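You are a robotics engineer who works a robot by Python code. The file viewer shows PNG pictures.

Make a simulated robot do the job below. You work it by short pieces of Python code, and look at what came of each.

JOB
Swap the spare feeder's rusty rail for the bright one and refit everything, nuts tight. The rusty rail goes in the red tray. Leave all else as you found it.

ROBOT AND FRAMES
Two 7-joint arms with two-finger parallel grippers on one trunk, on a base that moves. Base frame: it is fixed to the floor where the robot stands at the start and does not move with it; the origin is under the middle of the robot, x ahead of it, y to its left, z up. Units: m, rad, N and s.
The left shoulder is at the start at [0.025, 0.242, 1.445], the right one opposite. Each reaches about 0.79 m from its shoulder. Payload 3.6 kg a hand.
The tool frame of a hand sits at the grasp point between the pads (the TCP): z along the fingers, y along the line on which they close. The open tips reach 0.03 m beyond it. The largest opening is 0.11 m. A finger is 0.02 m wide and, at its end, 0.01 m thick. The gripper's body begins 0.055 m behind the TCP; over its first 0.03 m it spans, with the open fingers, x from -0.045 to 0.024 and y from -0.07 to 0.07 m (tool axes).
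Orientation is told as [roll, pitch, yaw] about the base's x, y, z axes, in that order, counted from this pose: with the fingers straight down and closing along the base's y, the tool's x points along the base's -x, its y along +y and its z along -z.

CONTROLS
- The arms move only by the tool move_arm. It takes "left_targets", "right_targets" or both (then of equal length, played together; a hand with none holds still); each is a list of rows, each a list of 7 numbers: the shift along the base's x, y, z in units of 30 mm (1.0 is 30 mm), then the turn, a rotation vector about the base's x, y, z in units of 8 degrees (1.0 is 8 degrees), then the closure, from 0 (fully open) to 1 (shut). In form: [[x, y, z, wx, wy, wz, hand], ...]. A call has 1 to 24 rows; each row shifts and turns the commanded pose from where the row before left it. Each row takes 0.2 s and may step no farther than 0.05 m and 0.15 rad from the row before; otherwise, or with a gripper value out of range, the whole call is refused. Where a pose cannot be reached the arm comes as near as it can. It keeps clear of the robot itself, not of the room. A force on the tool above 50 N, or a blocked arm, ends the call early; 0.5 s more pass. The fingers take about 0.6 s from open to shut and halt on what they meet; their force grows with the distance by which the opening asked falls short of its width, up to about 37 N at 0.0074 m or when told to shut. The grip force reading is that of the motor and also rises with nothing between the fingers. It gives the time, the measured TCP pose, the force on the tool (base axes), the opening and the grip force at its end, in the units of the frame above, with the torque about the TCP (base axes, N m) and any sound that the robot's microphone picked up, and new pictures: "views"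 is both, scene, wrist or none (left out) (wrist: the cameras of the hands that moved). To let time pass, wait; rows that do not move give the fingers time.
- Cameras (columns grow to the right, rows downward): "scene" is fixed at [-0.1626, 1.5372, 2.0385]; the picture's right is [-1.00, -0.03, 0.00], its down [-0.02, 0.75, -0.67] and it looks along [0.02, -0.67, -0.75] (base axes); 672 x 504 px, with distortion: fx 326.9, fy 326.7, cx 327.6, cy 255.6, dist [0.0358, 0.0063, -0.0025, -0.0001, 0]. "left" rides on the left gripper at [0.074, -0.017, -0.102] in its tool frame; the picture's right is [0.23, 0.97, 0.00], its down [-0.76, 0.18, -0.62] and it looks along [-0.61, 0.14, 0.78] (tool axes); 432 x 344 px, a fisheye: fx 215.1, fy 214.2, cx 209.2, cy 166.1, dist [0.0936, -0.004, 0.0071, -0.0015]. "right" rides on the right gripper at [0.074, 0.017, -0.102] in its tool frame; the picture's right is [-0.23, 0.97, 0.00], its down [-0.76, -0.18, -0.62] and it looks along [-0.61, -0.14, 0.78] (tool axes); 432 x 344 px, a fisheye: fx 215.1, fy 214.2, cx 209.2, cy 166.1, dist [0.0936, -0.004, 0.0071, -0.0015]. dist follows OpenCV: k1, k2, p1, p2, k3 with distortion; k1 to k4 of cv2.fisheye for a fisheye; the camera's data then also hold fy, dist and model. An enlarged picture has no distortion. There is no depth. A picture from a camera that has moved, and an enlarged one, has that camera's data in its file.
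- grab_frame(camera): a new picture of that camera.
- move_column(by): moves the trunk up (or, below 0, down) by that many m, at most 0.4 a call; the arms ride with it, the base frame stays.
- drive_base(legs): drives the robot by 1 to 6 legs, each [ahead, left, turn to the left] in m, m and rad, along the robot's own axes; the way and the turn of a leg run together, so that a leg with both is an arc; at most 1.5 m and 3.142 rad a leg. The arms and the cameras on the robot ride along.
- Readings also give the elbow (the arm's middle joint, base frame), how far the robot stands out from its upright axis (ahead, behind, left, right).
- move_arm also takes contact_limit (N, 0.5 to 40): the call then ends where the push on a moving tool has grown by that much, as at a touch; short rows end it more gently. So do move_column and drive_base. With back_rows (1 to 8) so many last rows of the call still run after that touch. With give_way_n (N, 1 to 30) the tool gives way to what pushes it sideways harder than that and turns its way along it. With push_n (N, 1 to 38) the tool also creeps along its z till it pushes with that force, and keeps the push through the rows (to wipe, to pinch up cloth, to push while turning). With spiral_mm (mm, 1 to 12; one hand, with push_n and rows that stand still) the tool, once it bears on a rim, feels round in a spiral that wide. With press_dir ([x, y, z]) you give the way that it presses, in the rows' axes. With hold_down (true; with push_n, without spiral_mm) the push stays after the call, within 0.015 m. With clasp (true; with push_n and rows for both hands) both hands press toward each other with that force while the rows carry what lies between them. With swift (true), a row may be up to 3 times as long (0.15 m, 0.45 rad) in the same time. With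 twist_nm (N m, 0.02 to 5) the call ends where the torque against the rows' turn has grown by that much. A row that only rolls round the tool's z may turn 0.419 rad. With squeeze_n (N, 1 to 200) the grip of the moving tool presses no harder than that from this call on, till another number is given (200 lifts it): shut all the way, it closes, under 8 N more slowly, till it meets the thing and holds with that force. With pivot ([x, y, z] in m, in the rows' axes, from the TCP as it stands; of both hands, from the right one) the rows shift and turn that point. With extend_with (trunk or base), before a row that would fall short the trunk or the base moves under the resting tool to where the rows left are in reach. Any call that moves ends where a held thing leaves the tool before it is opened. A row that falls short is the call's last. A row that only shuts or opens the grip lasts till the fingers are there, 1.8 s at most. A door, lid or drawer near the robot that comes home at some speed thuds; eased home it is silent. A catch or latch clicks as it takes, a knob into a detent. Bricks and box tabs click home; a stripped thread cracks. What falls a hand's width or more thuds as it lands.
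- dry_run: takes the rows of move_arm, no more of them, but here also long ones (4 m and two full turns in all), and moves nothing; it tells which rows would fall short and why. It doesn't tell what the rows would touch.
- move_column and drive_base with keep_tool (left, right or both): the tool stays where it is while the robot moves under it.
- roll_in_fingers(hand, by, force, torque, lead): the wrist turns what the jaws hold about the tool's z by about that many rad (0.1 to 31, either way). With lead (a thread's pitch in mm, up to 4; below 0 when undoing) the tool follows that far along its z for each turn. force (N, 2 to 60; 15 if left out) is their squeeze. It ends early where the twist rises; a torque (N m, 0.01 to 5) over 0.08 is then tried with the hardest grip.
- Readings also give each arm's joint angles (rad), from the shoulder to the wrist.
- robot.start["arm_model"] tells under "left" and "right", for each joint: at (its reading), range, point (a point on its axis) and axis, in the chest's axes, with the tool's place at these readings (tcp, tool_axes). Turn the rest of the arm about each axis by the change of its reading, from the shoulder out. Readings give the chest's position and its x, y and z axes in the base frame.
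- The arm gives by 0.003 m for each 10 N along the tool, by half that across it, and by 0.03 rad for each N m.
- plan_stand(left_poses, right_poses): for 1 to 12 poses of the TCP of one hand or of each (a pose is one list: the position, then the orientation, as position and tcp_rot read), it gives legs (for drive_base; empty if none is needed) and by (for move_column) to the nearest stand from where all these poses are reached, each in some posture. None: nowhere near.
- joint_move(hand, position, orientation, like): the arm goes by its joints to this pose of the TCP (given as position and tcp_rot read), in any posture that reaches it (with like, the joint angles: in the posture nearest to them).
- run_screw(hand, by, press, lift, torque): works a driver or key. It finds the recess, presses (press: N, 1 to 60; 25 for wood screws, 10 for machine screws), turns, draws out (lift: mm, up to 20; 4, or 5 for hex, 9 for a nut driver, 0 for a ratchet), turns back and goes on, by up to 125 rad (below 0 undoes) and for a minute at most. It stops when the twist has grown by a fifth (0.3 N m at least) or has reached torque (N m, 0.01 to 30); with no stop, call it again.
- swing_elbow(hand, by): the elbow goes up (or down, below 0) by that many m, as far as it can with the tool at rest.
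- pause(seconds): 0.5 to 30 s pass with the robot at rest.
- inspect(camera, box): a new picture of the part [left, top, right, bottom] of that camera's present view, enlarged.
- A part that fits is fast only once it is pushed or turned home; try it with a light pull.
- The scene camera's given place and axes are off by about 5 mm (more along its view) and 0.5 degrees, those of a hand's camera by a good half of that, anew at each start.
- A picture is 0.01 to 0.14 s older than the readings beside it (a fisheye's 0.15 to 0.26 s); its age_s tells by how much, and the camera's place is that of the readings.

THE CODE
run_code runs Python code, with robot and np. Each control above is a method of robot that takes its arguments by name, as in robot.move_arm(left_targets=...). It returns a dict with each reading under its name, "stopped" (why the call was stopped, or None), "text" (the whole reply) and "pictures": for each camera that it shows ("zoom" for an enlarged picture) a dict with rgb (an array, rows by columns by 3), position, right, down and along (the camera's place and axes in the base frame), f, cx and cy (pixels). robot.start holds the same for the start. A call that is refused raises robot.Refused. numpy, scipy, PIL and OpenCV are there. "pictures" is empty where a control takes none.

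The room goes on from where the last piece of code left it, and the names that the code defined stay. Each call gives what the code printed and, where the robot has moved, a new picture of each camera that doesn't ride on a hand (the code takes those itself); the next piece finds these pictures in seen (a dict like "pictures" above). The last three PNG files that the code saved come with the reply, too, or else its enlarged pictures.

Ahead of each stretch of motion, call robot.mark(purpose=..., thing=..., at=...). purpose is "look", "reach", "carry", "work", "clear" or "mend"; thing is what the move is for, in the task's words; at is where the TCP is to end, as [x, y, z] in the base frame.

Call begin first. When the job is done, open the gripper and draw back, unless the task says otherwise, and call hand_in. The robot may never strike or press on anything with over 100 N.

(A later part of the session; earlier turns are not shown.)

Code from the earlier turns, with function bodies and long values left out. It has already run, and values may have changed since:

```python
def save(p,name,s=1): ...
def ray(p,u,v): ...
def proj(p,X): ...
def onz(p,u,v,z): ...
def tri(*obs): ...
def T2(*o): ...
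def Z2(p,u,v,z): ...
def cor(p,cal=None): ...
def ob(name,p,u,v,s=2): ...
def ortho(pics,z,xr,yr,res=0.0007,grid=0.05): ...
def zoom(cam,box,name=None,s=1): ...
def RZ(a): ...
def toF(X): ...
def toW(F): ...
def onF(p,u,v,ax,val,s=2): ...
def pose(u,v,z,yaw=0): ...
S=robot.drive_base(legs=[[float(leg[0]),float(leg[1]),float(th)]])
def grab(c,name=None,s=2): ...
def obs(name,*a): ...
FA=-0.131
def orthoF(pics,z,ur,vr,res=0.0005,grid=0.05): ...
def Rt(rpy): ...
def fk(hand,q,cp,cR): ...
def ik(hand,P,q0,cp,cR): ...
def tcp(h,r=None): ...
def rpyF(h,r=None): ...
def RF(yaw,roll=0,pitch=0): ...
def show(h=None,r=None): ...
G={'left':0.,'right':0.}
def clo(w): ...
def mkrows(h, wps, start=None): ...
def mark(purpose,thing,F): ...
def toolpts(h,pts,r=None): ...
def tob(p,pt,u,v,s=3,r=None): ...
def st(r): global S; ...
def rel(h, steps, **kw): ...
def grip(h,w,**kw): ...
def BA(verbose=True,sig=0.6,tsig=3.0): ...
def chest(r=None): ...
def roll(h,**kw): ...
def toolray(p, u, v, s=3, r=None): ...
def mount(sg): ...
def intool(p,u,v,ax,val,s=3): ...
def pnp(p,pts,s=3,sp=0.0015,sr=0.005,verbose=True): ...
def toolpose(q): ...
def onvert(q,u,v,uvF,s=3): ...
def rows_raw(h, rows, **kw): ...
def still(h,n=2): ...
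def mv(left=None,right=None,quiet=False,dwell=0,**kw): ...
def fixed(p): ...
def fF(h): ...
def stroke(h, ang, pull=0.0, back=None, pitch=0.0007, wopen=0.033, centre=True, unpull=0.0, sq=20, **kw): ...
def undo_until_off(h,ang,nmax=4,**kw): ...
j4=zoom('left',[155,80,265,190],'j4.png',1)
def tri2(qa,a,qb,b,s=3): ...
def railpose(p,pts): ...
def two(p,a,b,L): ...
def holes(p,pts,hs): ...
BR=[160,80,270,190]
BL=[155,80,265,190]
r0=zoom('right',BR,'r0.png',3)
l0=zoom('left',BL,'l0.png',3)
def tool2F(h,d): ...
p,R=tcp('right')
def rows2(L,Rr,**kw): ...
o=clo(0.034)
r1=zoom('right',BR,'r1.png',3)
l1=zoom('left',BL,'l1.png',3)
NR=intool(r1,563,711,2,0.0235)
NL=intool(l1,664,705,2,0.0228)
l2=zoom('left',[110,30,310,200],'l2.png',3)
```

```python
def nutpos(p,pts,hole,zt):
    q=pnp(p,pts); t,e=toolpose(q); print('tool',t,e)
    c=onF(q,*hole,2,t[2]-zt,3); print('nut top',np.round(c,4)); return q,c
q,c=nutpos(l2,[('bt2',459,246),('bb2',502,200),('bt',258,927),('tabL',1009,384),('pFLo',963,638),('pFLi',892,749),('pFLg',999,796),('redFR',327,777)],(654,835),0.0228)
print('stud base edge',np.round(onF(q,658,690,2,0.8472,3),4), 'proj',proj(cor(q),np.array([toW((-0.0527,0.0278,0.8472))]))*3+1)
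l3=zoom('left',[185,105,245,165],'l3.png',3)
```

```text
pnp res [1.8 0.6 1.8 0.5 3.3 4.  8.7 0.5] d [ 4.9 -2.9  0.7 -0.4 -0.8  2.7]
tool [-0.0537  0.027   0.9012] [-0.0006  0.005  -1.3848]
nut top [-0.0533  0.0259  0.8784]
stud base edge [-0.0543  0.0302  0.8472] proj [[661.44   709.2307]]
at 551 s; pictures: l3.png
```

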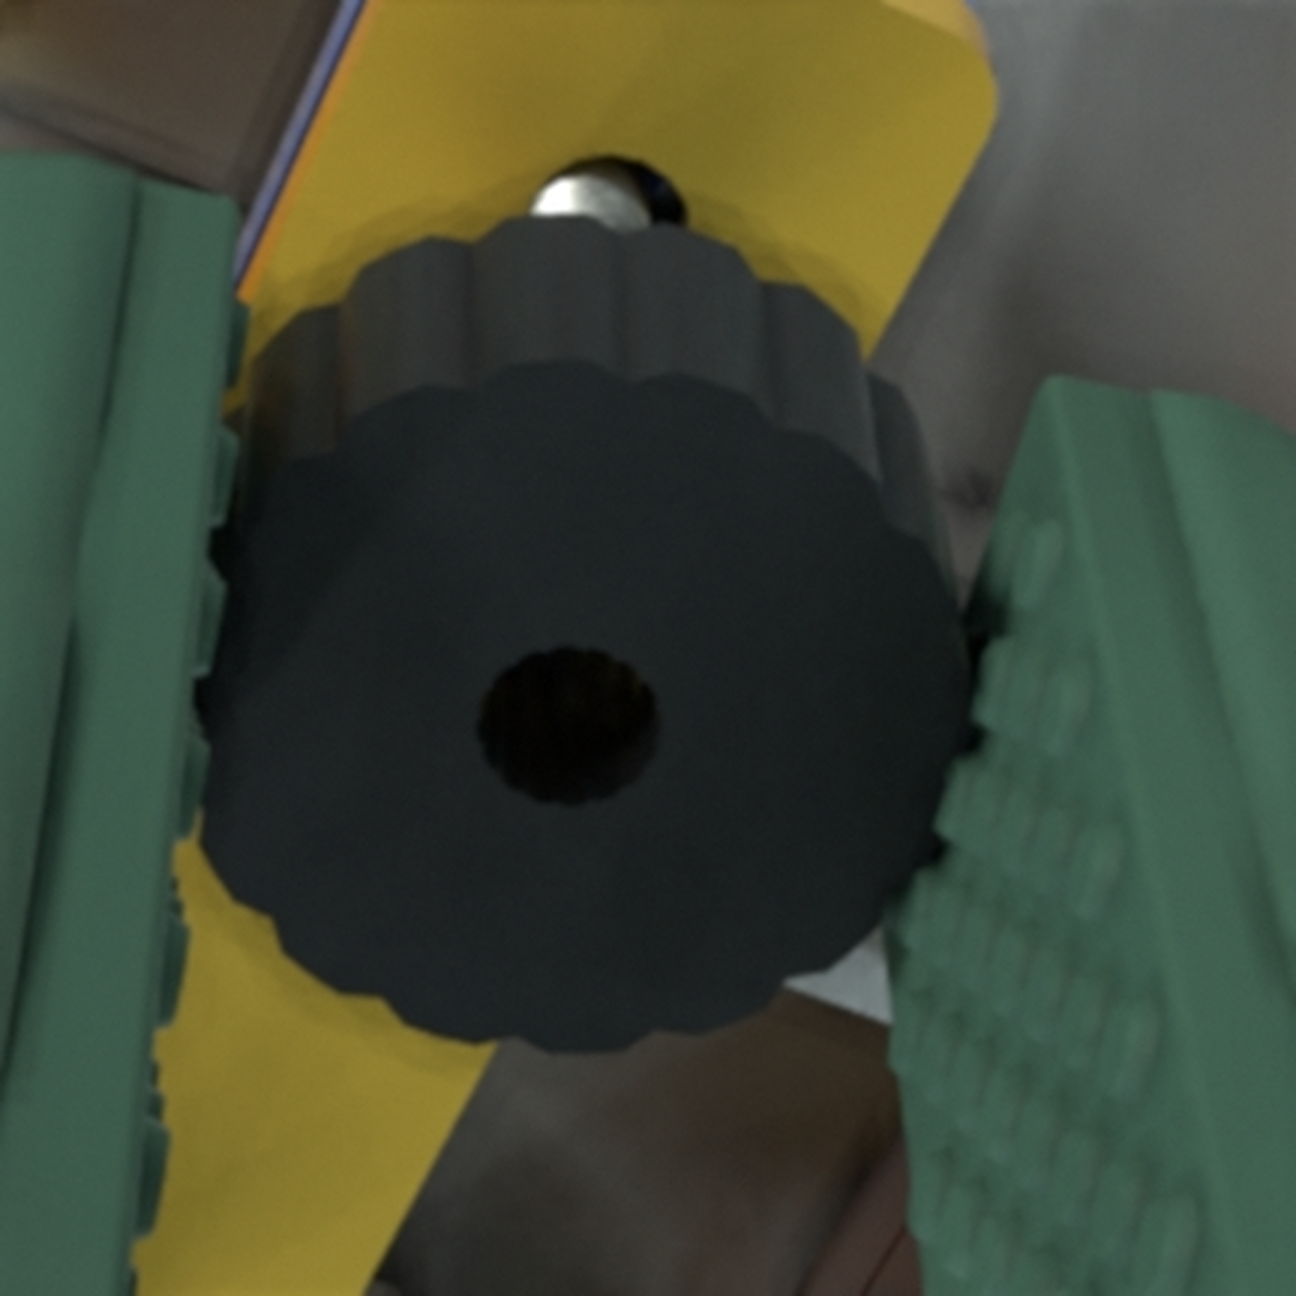

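```python
q,c=nutpos(l2,[('bt2',459,246),('bb2',502,200),('bt',258,927),('tabL',1009,384),('pFLo',963,638),('pFLi',892,749),('pFLg',965,780),('redFR',327,777)],(654,835),0.0228)
def like(q,p):
    r=dict(p); 
    for k in ('position','right','down','along'): r[k]=q[k]
    r['cam']='fix'; return r
q3_=like(q,l3); zt=toolpose(q)[0][2]-0.0228
e=onF(q3_,590,174,2,0.8472,3); cam=toF(q['position']); d=(e-cam)[:2]; d/=np.linalg.norm(d)
print('stud',e[:2]+0.002*d,'nut',onF(q3_,568,725,2,zt,3))
```

```text
pnp res [1.2 0.8 0.9 1.  0.5 0.7 0.9 0.9] d [ 5.1 -5.5 -1.3  0.7  0.1  1.1]
tool [-0.0532  0.0276  0.903 ] [-0.0039  0.0045 -1.3849]
nut top [-0.0528  0.0265  0.8802]
stud [-0.0524  0.0281] nut [-0.0527  0.0263  0.8802]
at 551 s; pictures: none, as the robot has not moved
```

```python
rows_raw('left',[(0.0001,0.0016,-0.002,0,0,0,1),(0,0,-0.002,0,0,0,1),(0,0,-0.002,0,0,0,1)]+[(0,0,-0.002,0,0,0,1)]*7,contact_limit=2.5)
l4=zoom('left',[185,105,245,165],'l4.png',3); r3=zoom('right',[372,55,432,115],'r3.png',3)
```

```text
left F [-0.0521  0.0294  0.8879] rot [ 0.001  0.001 -1.38 ] w 0.0241 g 14.3 f [-0.2 -2.  -0.5] tq [-0.08, 0.01, 0.04] q [ 0.79  0.32 -1.08  1.88  1.7  -2.41  0.75]
STOPPED stopped in row 10 (left hand): the force on the tool changed by as much as was asked; the commanded pose now lies on the row's line, as far along as the tool got
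  | left joints allow a turn about the tool's z of: [3.84, -2.269]
  | stopped in row 10 (left hand): the force on the tool changed by as much as was asked; the commanded pose now lies on the row's line, as far along as the tool got
at 554 s; pictures: scene, l4.png, r3.png
```

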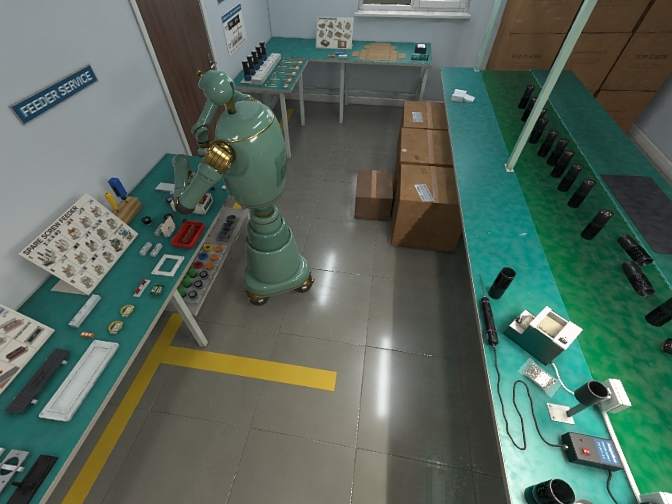

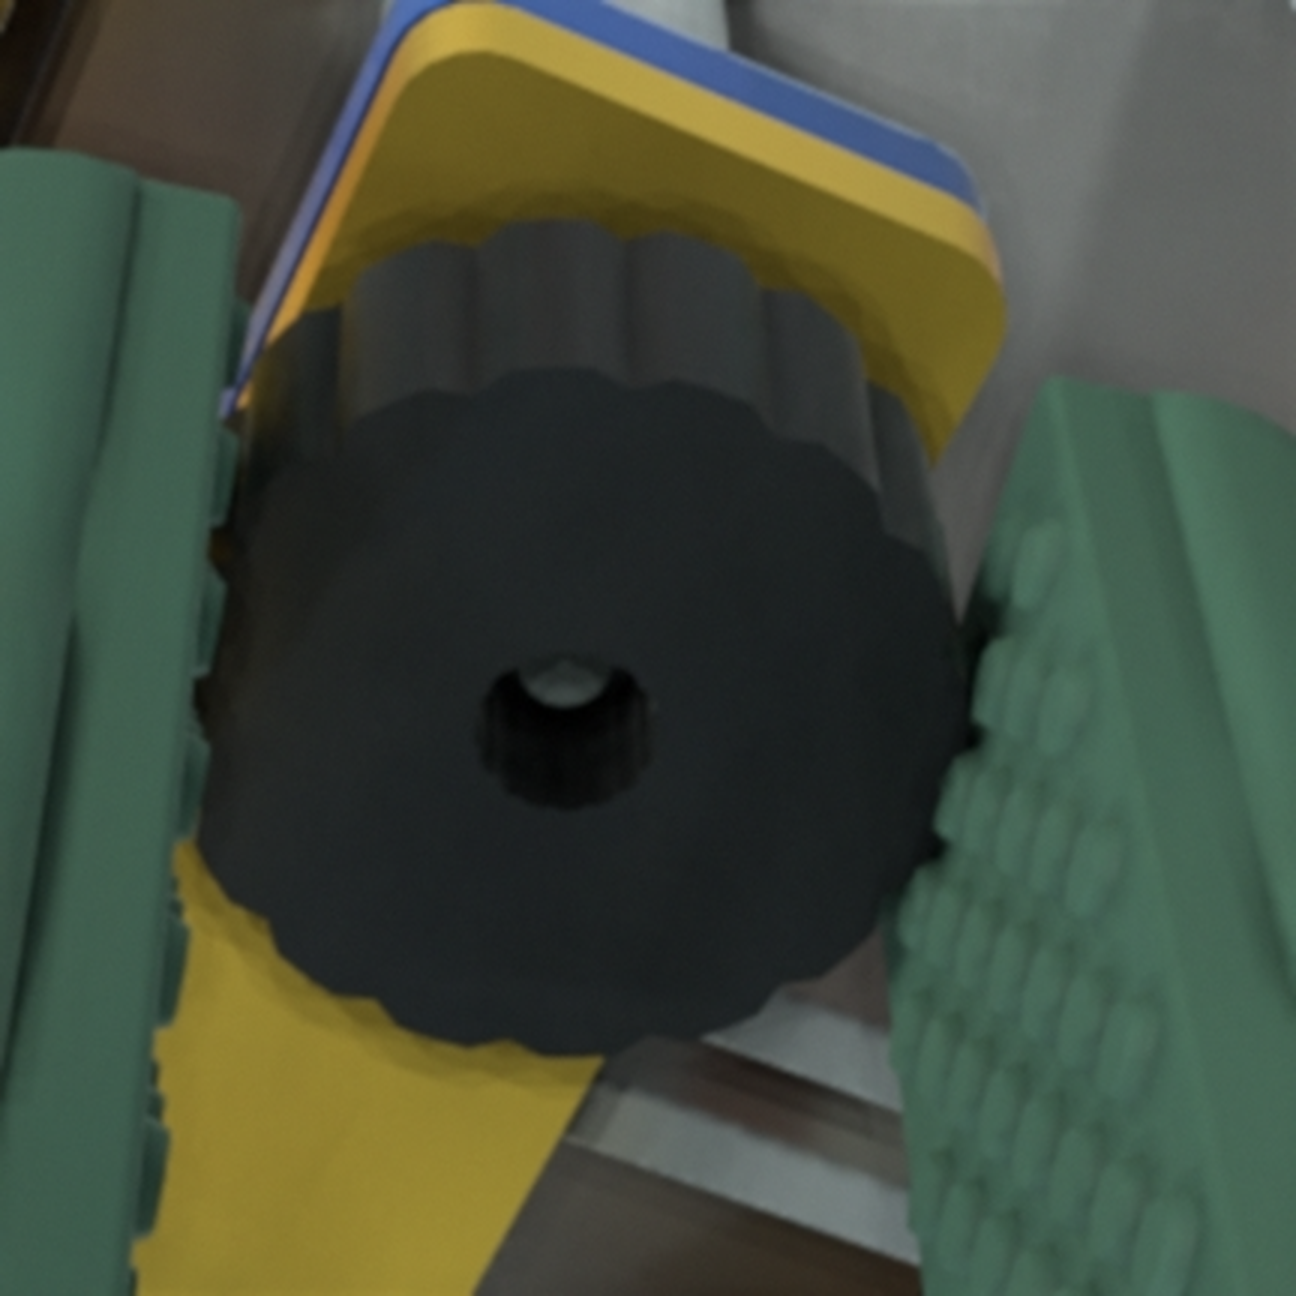

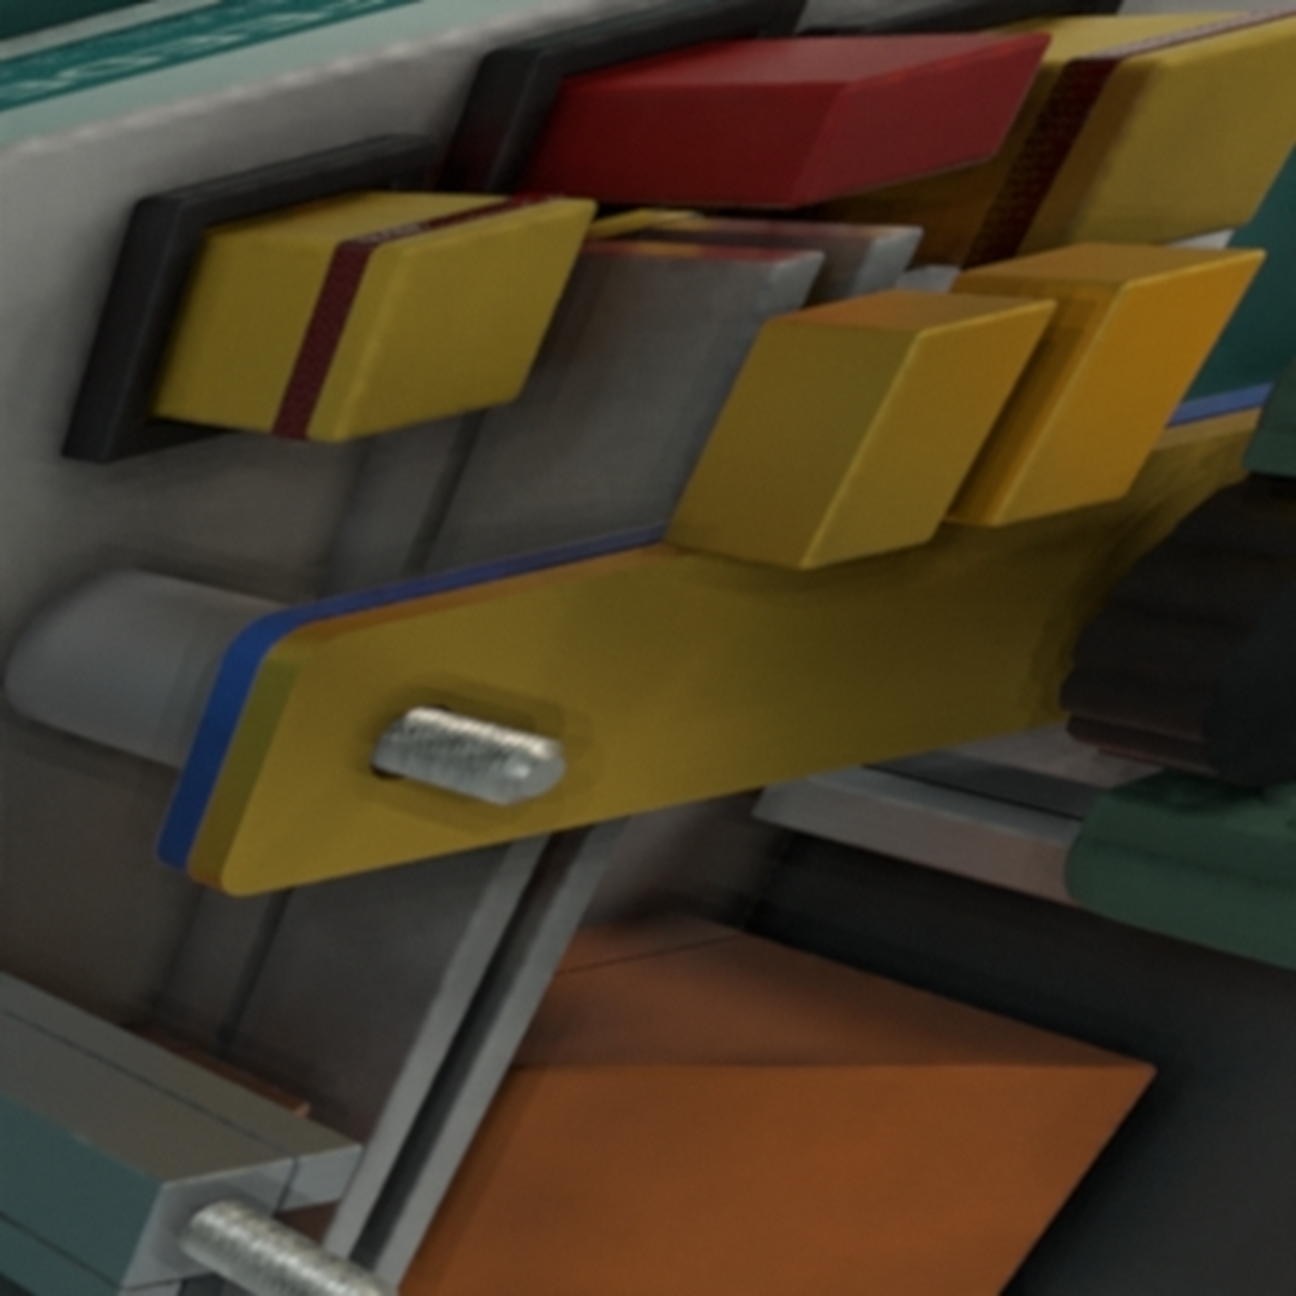

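```python
TURN={'left':0.0,'right':0.0}
def rot2(a): return np.array([[np.cos(a),-np.sin(a)],[np.sin(a),np.cos(a)]])
def snd(): return [l for l in S['text'].split('\n') if any(w in l for w in ('sound','heard','click','crack','short','micro'))]
def tturn(h,ang,n,off=(0,0),dz=0.0,pre=(0,0),**kw):
    off=np.array(off,float); y0=rpyF(h)[2]; rows=[]
    for i in range(n):
        d=rot2(ang*i/n)@off-rot2(ang*(i+1)/n)@off+(np.array(pre) if i==0 else 0)
        rows.append((d[0],d[1],dz/n,0,0,ang/n,1))
    rows_raw(h,rows+[(0,0,0,0,0,0,1)]*2,quiet=True,**kw)
    dy=(rpyF(h)[2]-y0-ang/2+np.pi)%(2*np.pi)-np.pi+ang/2; TURN[h]+=-dy
    print('turned %.2f total %.2f'%(-dy,TURN[h]),'F',tcp(h)[0],'yaw %.2f'%rpyF(h)[2],'f',np.round(fF(h),1),'tq',S[h+'_wrist_torque'],'w',S[h+'_width'],S['stopped'] or '',snd())
    return dy
def tback(h,ang,shift=(0,0,0),wopen=0.031,sq=14,centre=True):
    f=fF(h); c=np.clip(f[:2]*0.00018,-0.0012,0.0012)*(np.abs(f[:2])>1.5) if centre else np.zeros(2)
    o=clo(wopen); nb=int(np.ceil(abs(ang)/0.41)); s=np.array(shift,float)
    rows=[(c[0],c[1],0,0,0,0,o),(s[0],s[1],s[2],0,0,ang/nb,o)]+[(0,0,0,0,0,ang/nb,o)]*(nb-1)+[(0,0,0,0,0,0,o),(0,0,0,0,0,0,1)]
    rows_raw(h,rows,quiet=True,squeeze_n=sq)
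    if S['stopped']: show(h)
    print('  regrip',tcp(h)[0],'yaw %.2f'%rpyF(h)[2],'f',np.round(fF(h),1),'tq',S[h+'_wrist_torque'])
mark('work','left front thumb nut',(-0.0527,0.0278,0.887))
off=np.array([0.0003,-0.0014])
tturn('left',-1.98,5,off=off,dz=-0.0008,pre=(0,-0.0003),twist_nm=0.15)
l5=zoom('left',[185,105,245,165],'l5.png',3)
```

```text
turned 1.98 total 1.98 F [-0.0507  0.0272  0.886 ] yaw 2.92 f [ 1.9 -1.2 -1.4] tq [0.02, -0.06, 0.04] w 0.0241  []
at 555 s; pictures: scene, l5.png
```

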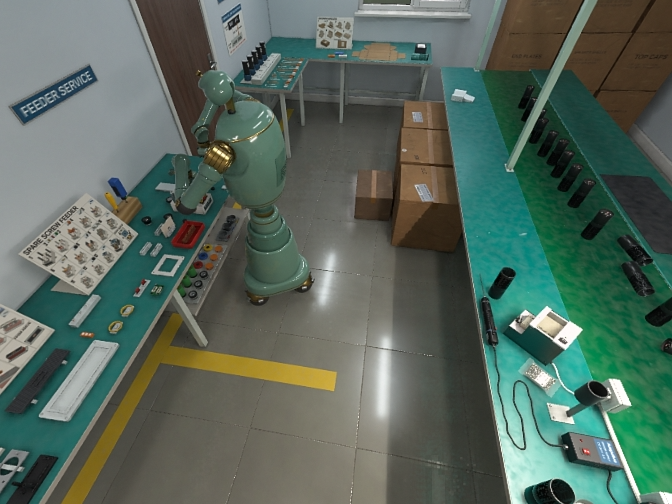

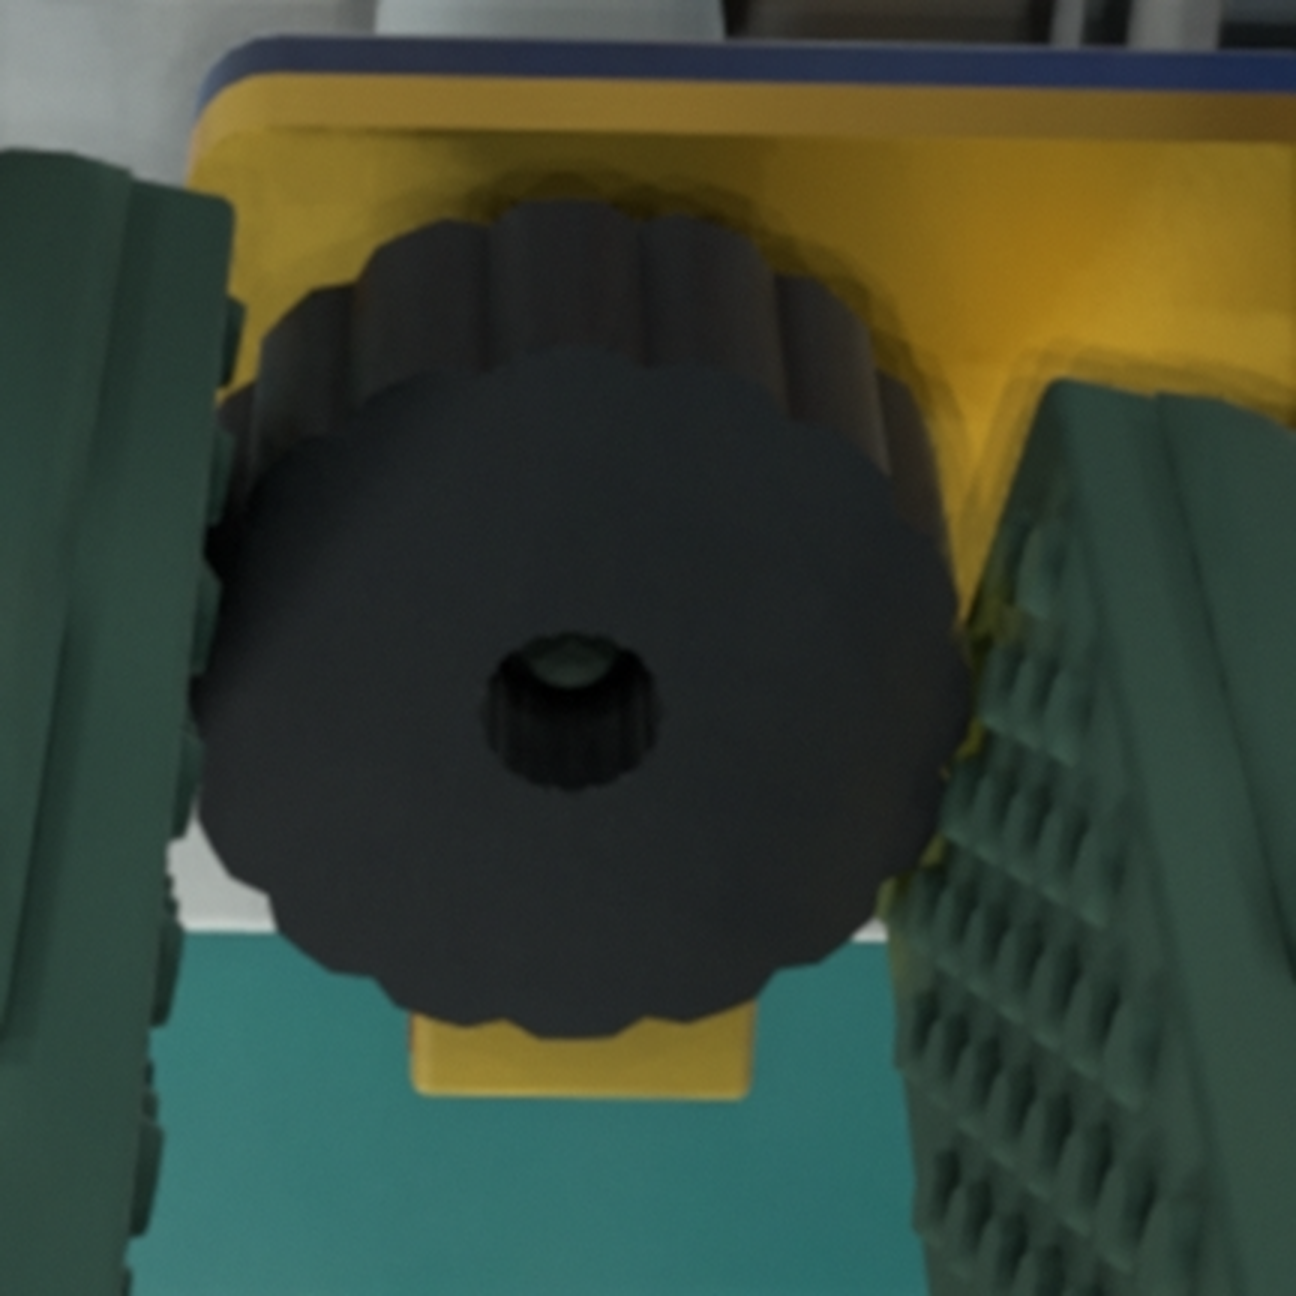

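```python
x=intool(l5,571,711,2,0.023); print(x)
y=rpyF('left')[2]; sh=np.array([-np.cos(y),-np.sin(y)])*x[0]
tback('left',1.98,shift=(sh[0],sh[1],0.0003))
tturn('left',-1.98,5,twist_nm=0.12)
for i in range(4):
    if S['stopped']: break
    tback('left',1.98)
    if S['stopped']: break
    tturn('left',-1.98,5,twist_nm=0.12)
l6=zoom('left',[185,105,245,165],'l6.png',3)
```

```text
[-0.001   0.0003  0.023 ]
  regrip [-0.0527  0.0274  0.8875] yaw -1.38 f [-1.5 -0.3  0.7] tq [0.0, -0.01, -0.02]
turned 1.99 total 3.97 F [-0.0527  0.0279  0.8873] yaw 2.92 f [-4.9  0.9 -0.1] tq [0.06, 0.09, -0.02] w 0.0243  []
  regrip [-0.0528  0.0279  0.887 ] yaw -1.38 f [-1.7 -0.7 -0.6] tq [-0.02, -0.04, -0.03]
turned 1.99 total 5.97 F [-0.0529  0.028   0.8865] yaw 2.91 f [ 0.9 -2.4  0.5] tq [-0.05, -0.03, 0.01] w 0.0238  []
  regrip [-0.0533  0.028   0.887 ] yaw -1.38 f [1.4 1.3 0.2] tq [-0.05, -0.02, 0.06]
turned 1.98 total 7.94 F [-0.053   0.0279  0.8867] yaw 2.92 f [2.8 0.7 0.9] tq [-0.05, -0.04, 0.01] w 0.0236  []
  regrip [-0.0525  0.0287  0.8881] yaw -1.38 f [-1.5 -0.2  1.3] tq [-0.01, 0.01, 0.02]
turned 1.99 total 9.93 F [-0.0525  0.0291  0.8878] yaw 2.92 f [-2.6  0.6  0.7] tq [0.08, 0.04, -0.01] w 0.0241  []
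  regrip [-0.0525  0.0287  0.8883] yaw -1.38 f [-1.4 -0.1  0.6] tq [0.0, 0.01, 0.01]
turned 1.99 total 11.92 F [-0.0528  0.0291  0.8881] yaw 2.92 f [2.1 0.6 1.1] tq [-0.04, -0.04, -0.02] w 0.0241  []
at 580 s; pictures: scene, l6.png
```

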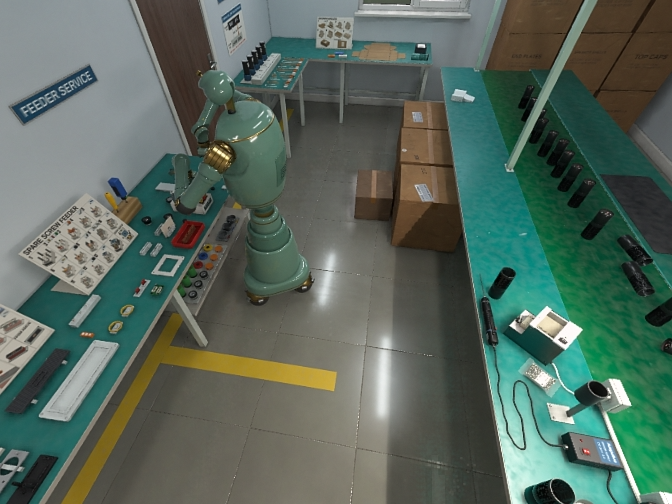

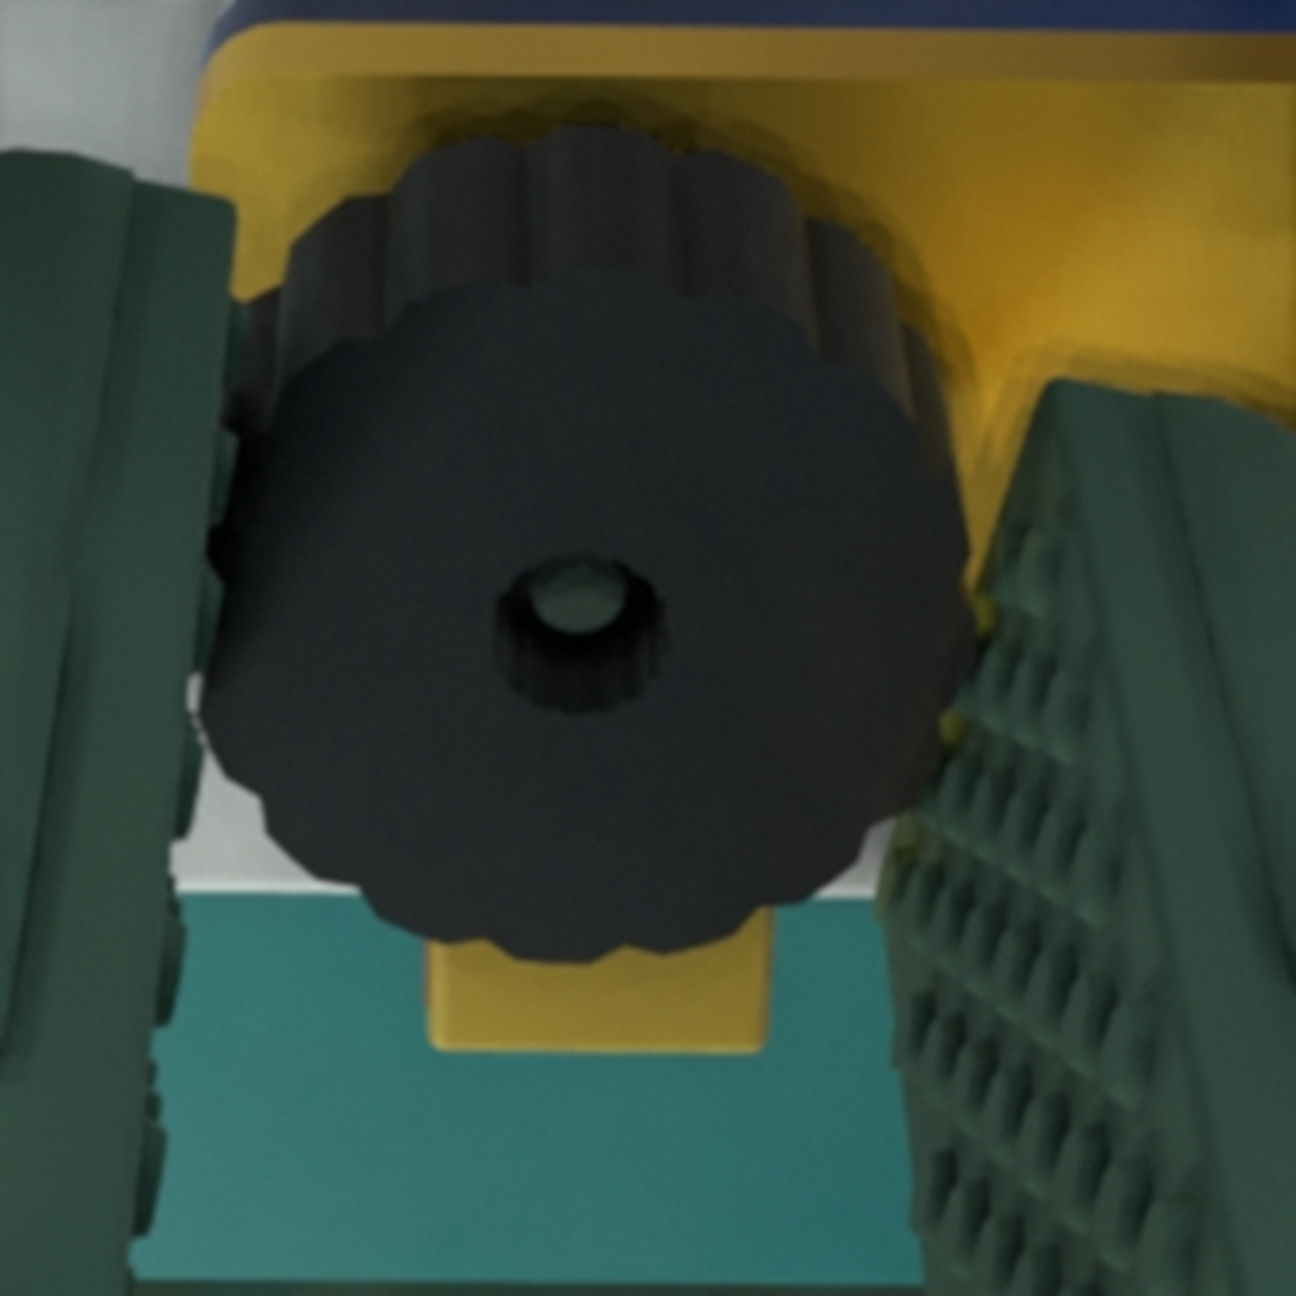

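```python
def rundown(h,ang,nmax,slow_from=21.0,wopen=0.031,first_shift=(0,0,0)):
    for i in range(nmax):
        tback(h,ang,shift=first_shift if i==0 else (0,0,0),wopen=wopen)
        if S['stopped']: break
        n=int(np.ceil(ang/(0.40 if TURN[h]+ang<slow_from+2 else 0.22)))
        tturn(h,-ang,n,twist_nm=0.11)
        if S['stopped'] or abs(S[h+'_wrist_torque'][2])>0.1: break
rundown('left',1.98,9,first_shift=(0,0,-0.0006))
l7=zoom('left',[185,105,245,165],'l7.png',3)
```

```text
regrip [-0.0527  0.0278  0.888 ] yaw -1.38 f [ 1.2  0.1 -0.3] tq [-0.04, 0.01, -0.02]
turned 1.99 total 13.91 F [-0.0528  0.0282  0.8878] yaw 2.92 f [2.3 0.1 0.6] tq [0.04, -0.03, -0.01] w 0.0242  []
  regrip [-0.0526  0.0282  0.8875] yaw -1.38 f [-1.3 -0.4 -0.2] tq [-0.03, -0.01, -0.03]
turned 1.99 total 15.90 F [-0.0525  0.028   0.887 ] yaw 2.92 f [-2.8  3.4  0.9] tq [0.22, 0.06, -0.02] w 0.0237  []
  regrip [-0.0527  0.0285  0.8869] yaw -1.38 f [1.4 1.6 1.9] tq [0.01, -0.04, 0.03]
turned 1.98 total 17.88 F [-0.0523  0.0289  0.8865] yaw 2.92 f [ 6.  -2.1 -1.1] tq [-0.09, -0.17, 0.0] w 0.0237  []
  regrip [-0.0513  0.0266  0.8877] yaw -1.37 f [-1.7  0.1  0.6] tq [0.04, 0.12, 0.0]
turned 1.99 total 19.87 F [-0.0519  0.028   0.8857] yaw 2.92 f [-7.3  3.1  1.1] tq [0.12, 0.2, 0.05] w 0.0243  []
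  regrip [-0.0527  0.0295  0.887 ] yaw -1.38 f [2.  0.7 0.7] tq [0.01, -0.04, 0.04]
turned 1.98 total 21.85 F [-0.052   0.0277  0.8883] yaw 2.92 f [ 5.9 -3.2  0.4] tq [-0.11, -0.1, 0.01] w 0.024  []
  regrip [-0.0527  0.0271  0.8858] yaw -1.38 f [-0.9  0.9  2.2] tq [-0.02, 0.01, -0.01]
turned 1.99 total 23.84 F [-0.0512  0.0277  0.8861] yaw 2.92 f [ 0.1 -3.2  0. ] tq [-0.08, 0.07, 0.01] w 0.0239  []
  regrip [-0.0521  0.0273  0.8863] yaw -1.38 f [-4.2  0.2  0.4] tq [0.04, 0.01, 0.08]
turned 1.98 total 25.82 F [-0.053   0.0282  0.8874] yaw 2.92 f [-3.2  1.7 -0.3] tq [0.1, 0.08, 0.02] w 0.0239  []
  regrip [-0.0524  0.0287  0.888 ] yaw -1.38 f [-2.8  0.6  2.1] tq [-0.05, 0.02, 0.04]
turned 1.56 total 27.38 F [-0.0521  0.0285  0.8877] yaw -2.94 f [ 0.1 -0.5  0.7] tq [-0.03, 0.03, -0.06] w 0.0244 stopped in row 8 (left hand): the torque grew by the amount asked; the commanded pose is now the measured one []
at 622 s; pictures: scene, l7.png
```

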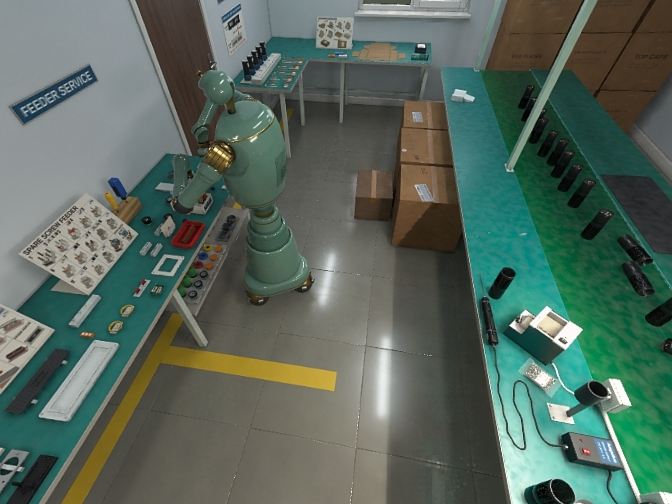

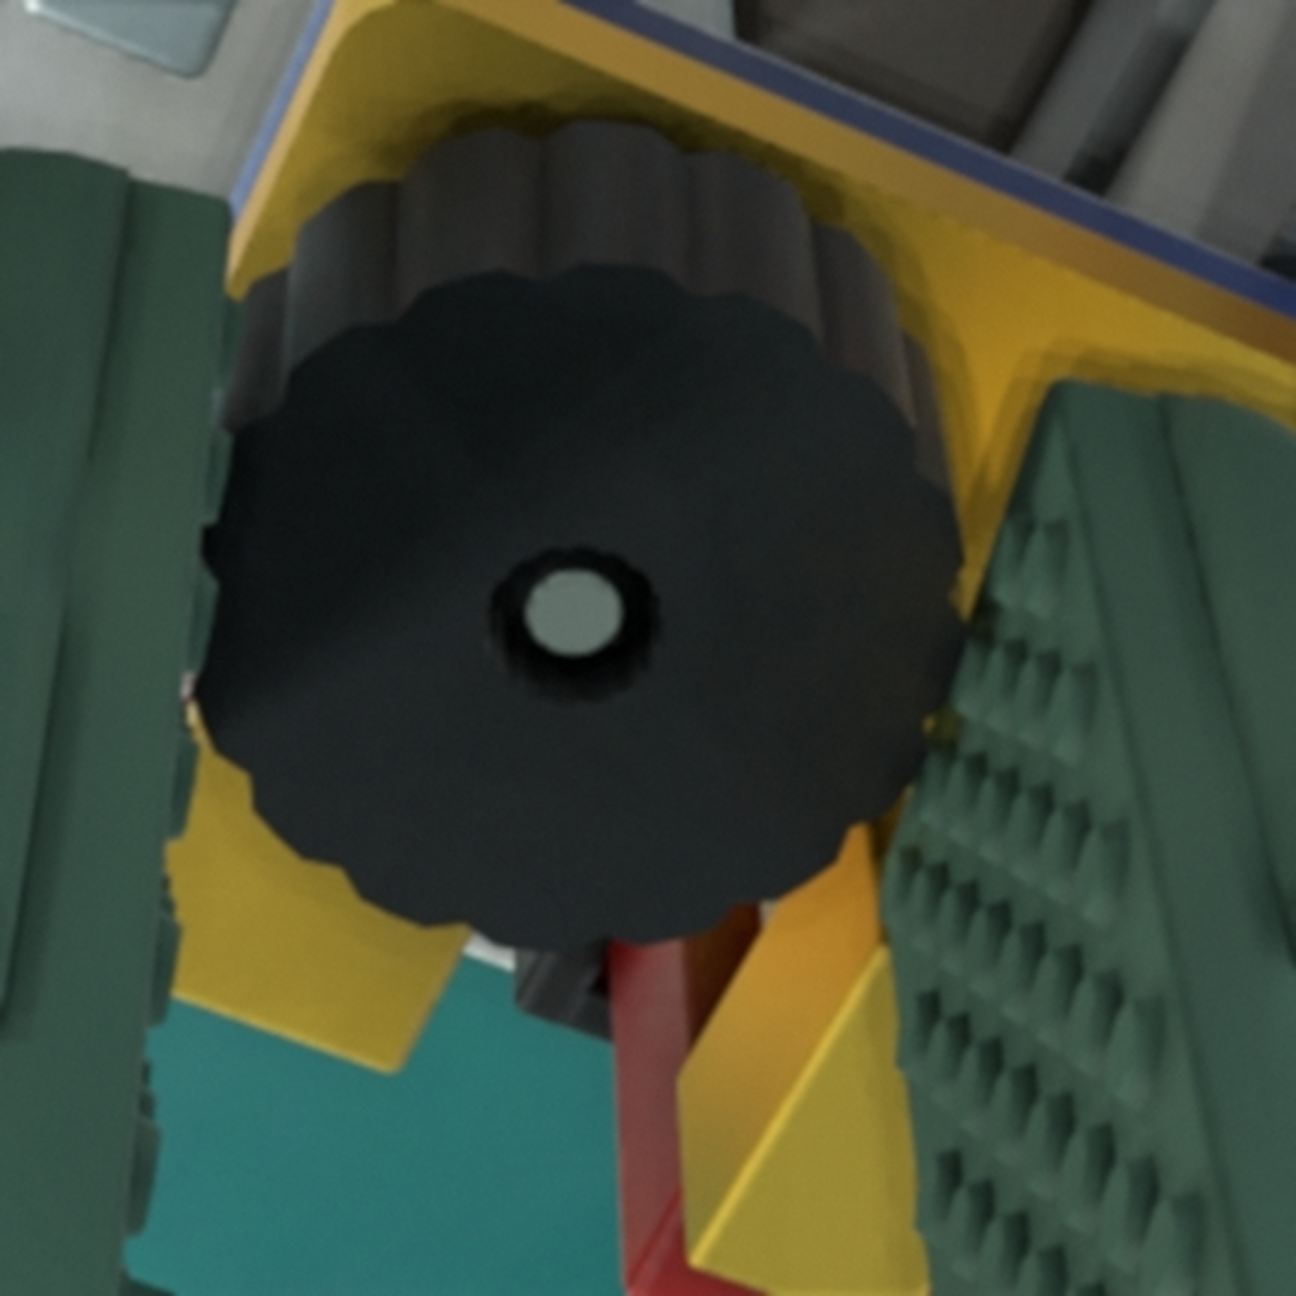

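```python
def snug(h,step=0.02,target=0.2,nmax=8,sq=None):
    for i in range(nmax):
        kw={} if sq is None or i else dict(squeeze_n=sq)
        rows_raw(h,[(0,0,0,0,0,-step,1)]+[(0,0,0,0,0,0,1)]*2,quiet=True,**kw)
        tq=S[h+'_wrist_torque'][2]
        print('yaw %.3f'%rpyF(h)[2],'tq',S[h+'_wrist_torque'],'f',np.round(fF(h),1),'g',S[h+'_grip_force'],S['stopped'] or '',snd())
        if tq>=target or S['stopped']: break
snug('left',0.015,0.2,4)
l8=zoom('left',[185,105,245,165],'l8.png',3)
```

```text
yaw -2.947 tq [-0.02, -0.02, 0.09] f [-0.8 -0.2  0. ] g 11.3  []
yaw -2.966 tq [0.1, 0.05, 0.04] f [-1.2 -0.3  0. ] g 10.8  []
yaw -2.981 tq [-0.02, -0.03, 0.06] f [0.9 0.8 0.4] g 11.0  []
yaw -2.990 tq [0.13, 0.03, 0.04] f [-1.2  0.1  1. ] g 11.6  []
at 625 s; pictures: scene, l8.png
```

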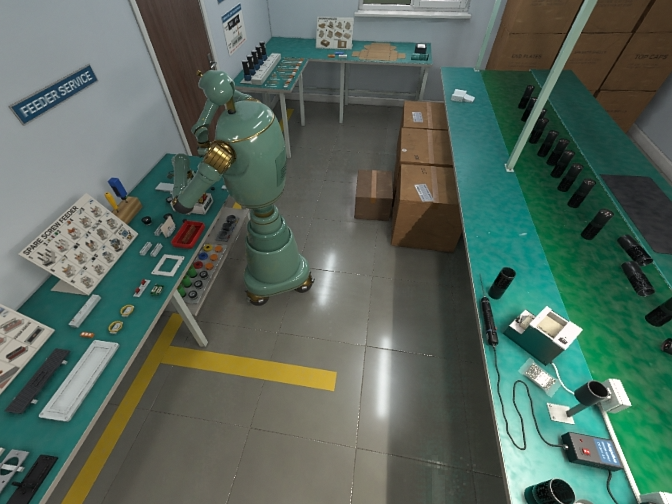

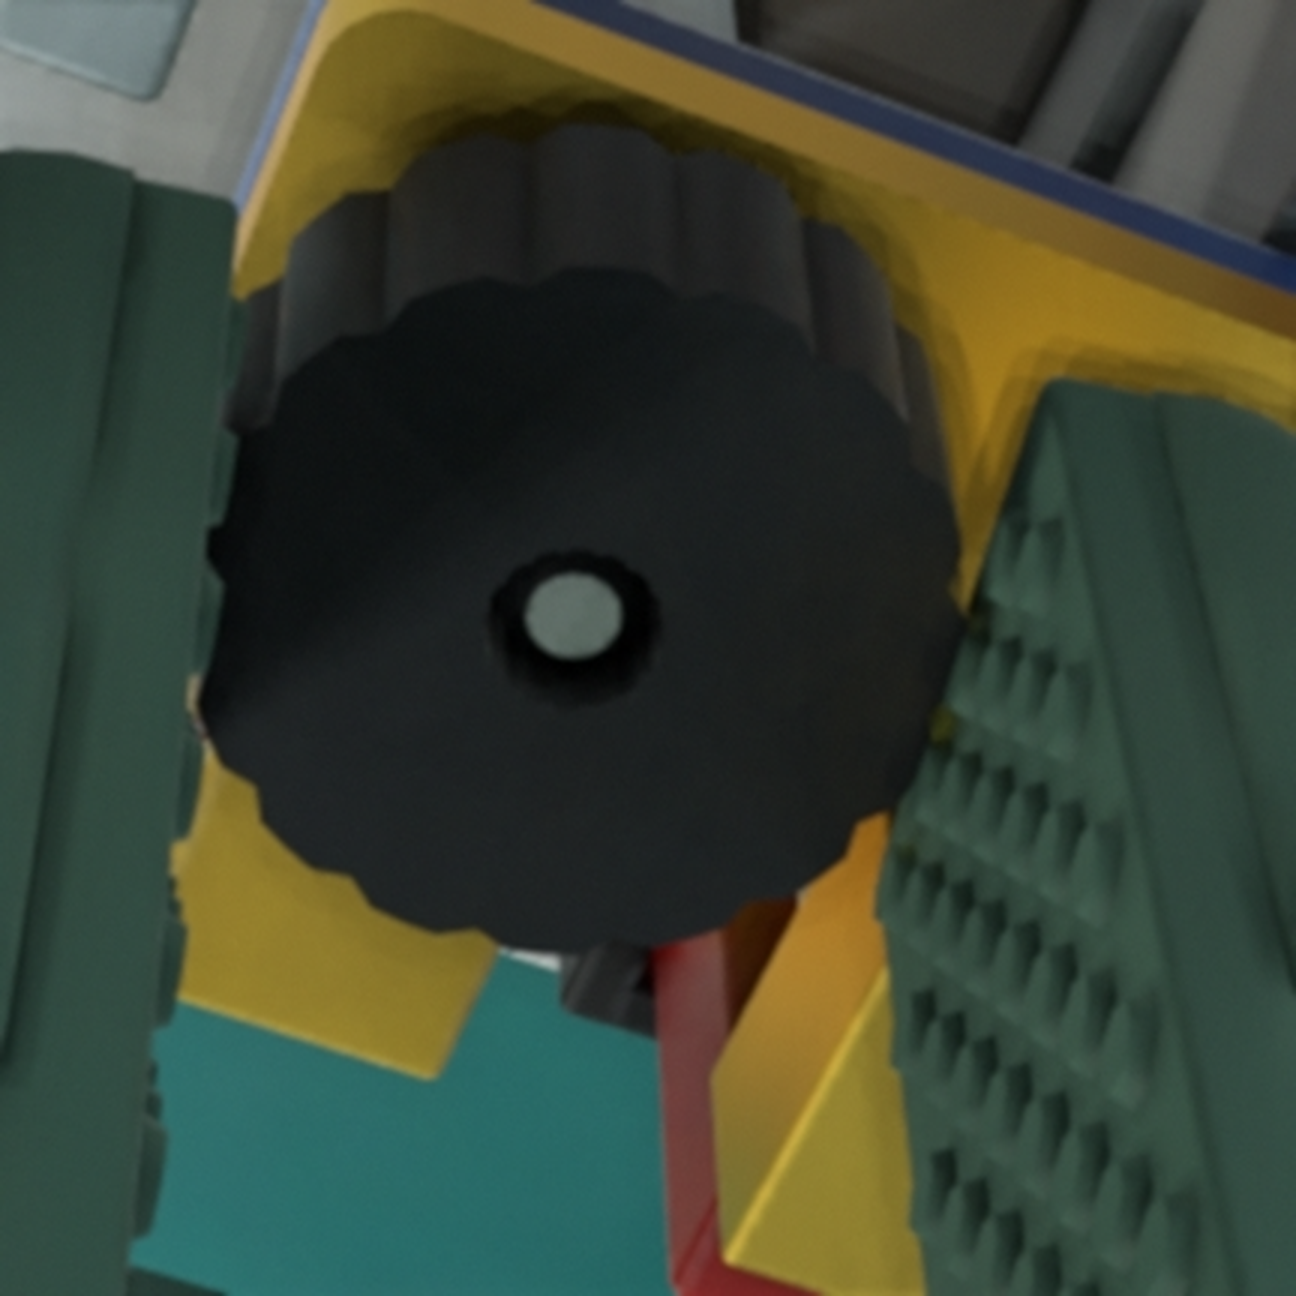

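```python
rows_raw('left',[(0,0,0,0,0,0,1)]*2,squeeze_n=30)
l9=zoom('left',[185,105,245,165],None)
tturn('left',-0.35,9,twist_nm=0.2)
l10=zoom('left',[185,105,245,165],'l10.png',3); save(l9,'l9.png',3)
```

```text
left F [-0.0519  0.0284  0.8877] rot [ 0.001 -0.004 -2.999] w 0.024 g 27.9 f [-1.2 -0.5  1.1] tq [0.1, 0.04, 0.05] q [ 0.82  0.32 -1.1   1.87  1.7  -2.37 -0.88]
  | left joints allow a turn about the tool's z of: [2.269, -3.84]
turned 0.25 total 27.63 F [-0.0521  0.0286  0.8878] yaw 3.04 f [1.9 1.  0.5] tq [-0.09, -0.06, -0.11] w 0.024 stopped in row 7 (left hand): the torque grew by the amount asked; the commanded pose is now the measured one []
at 630 s; pictures: scene, l10.png, l9.png
```

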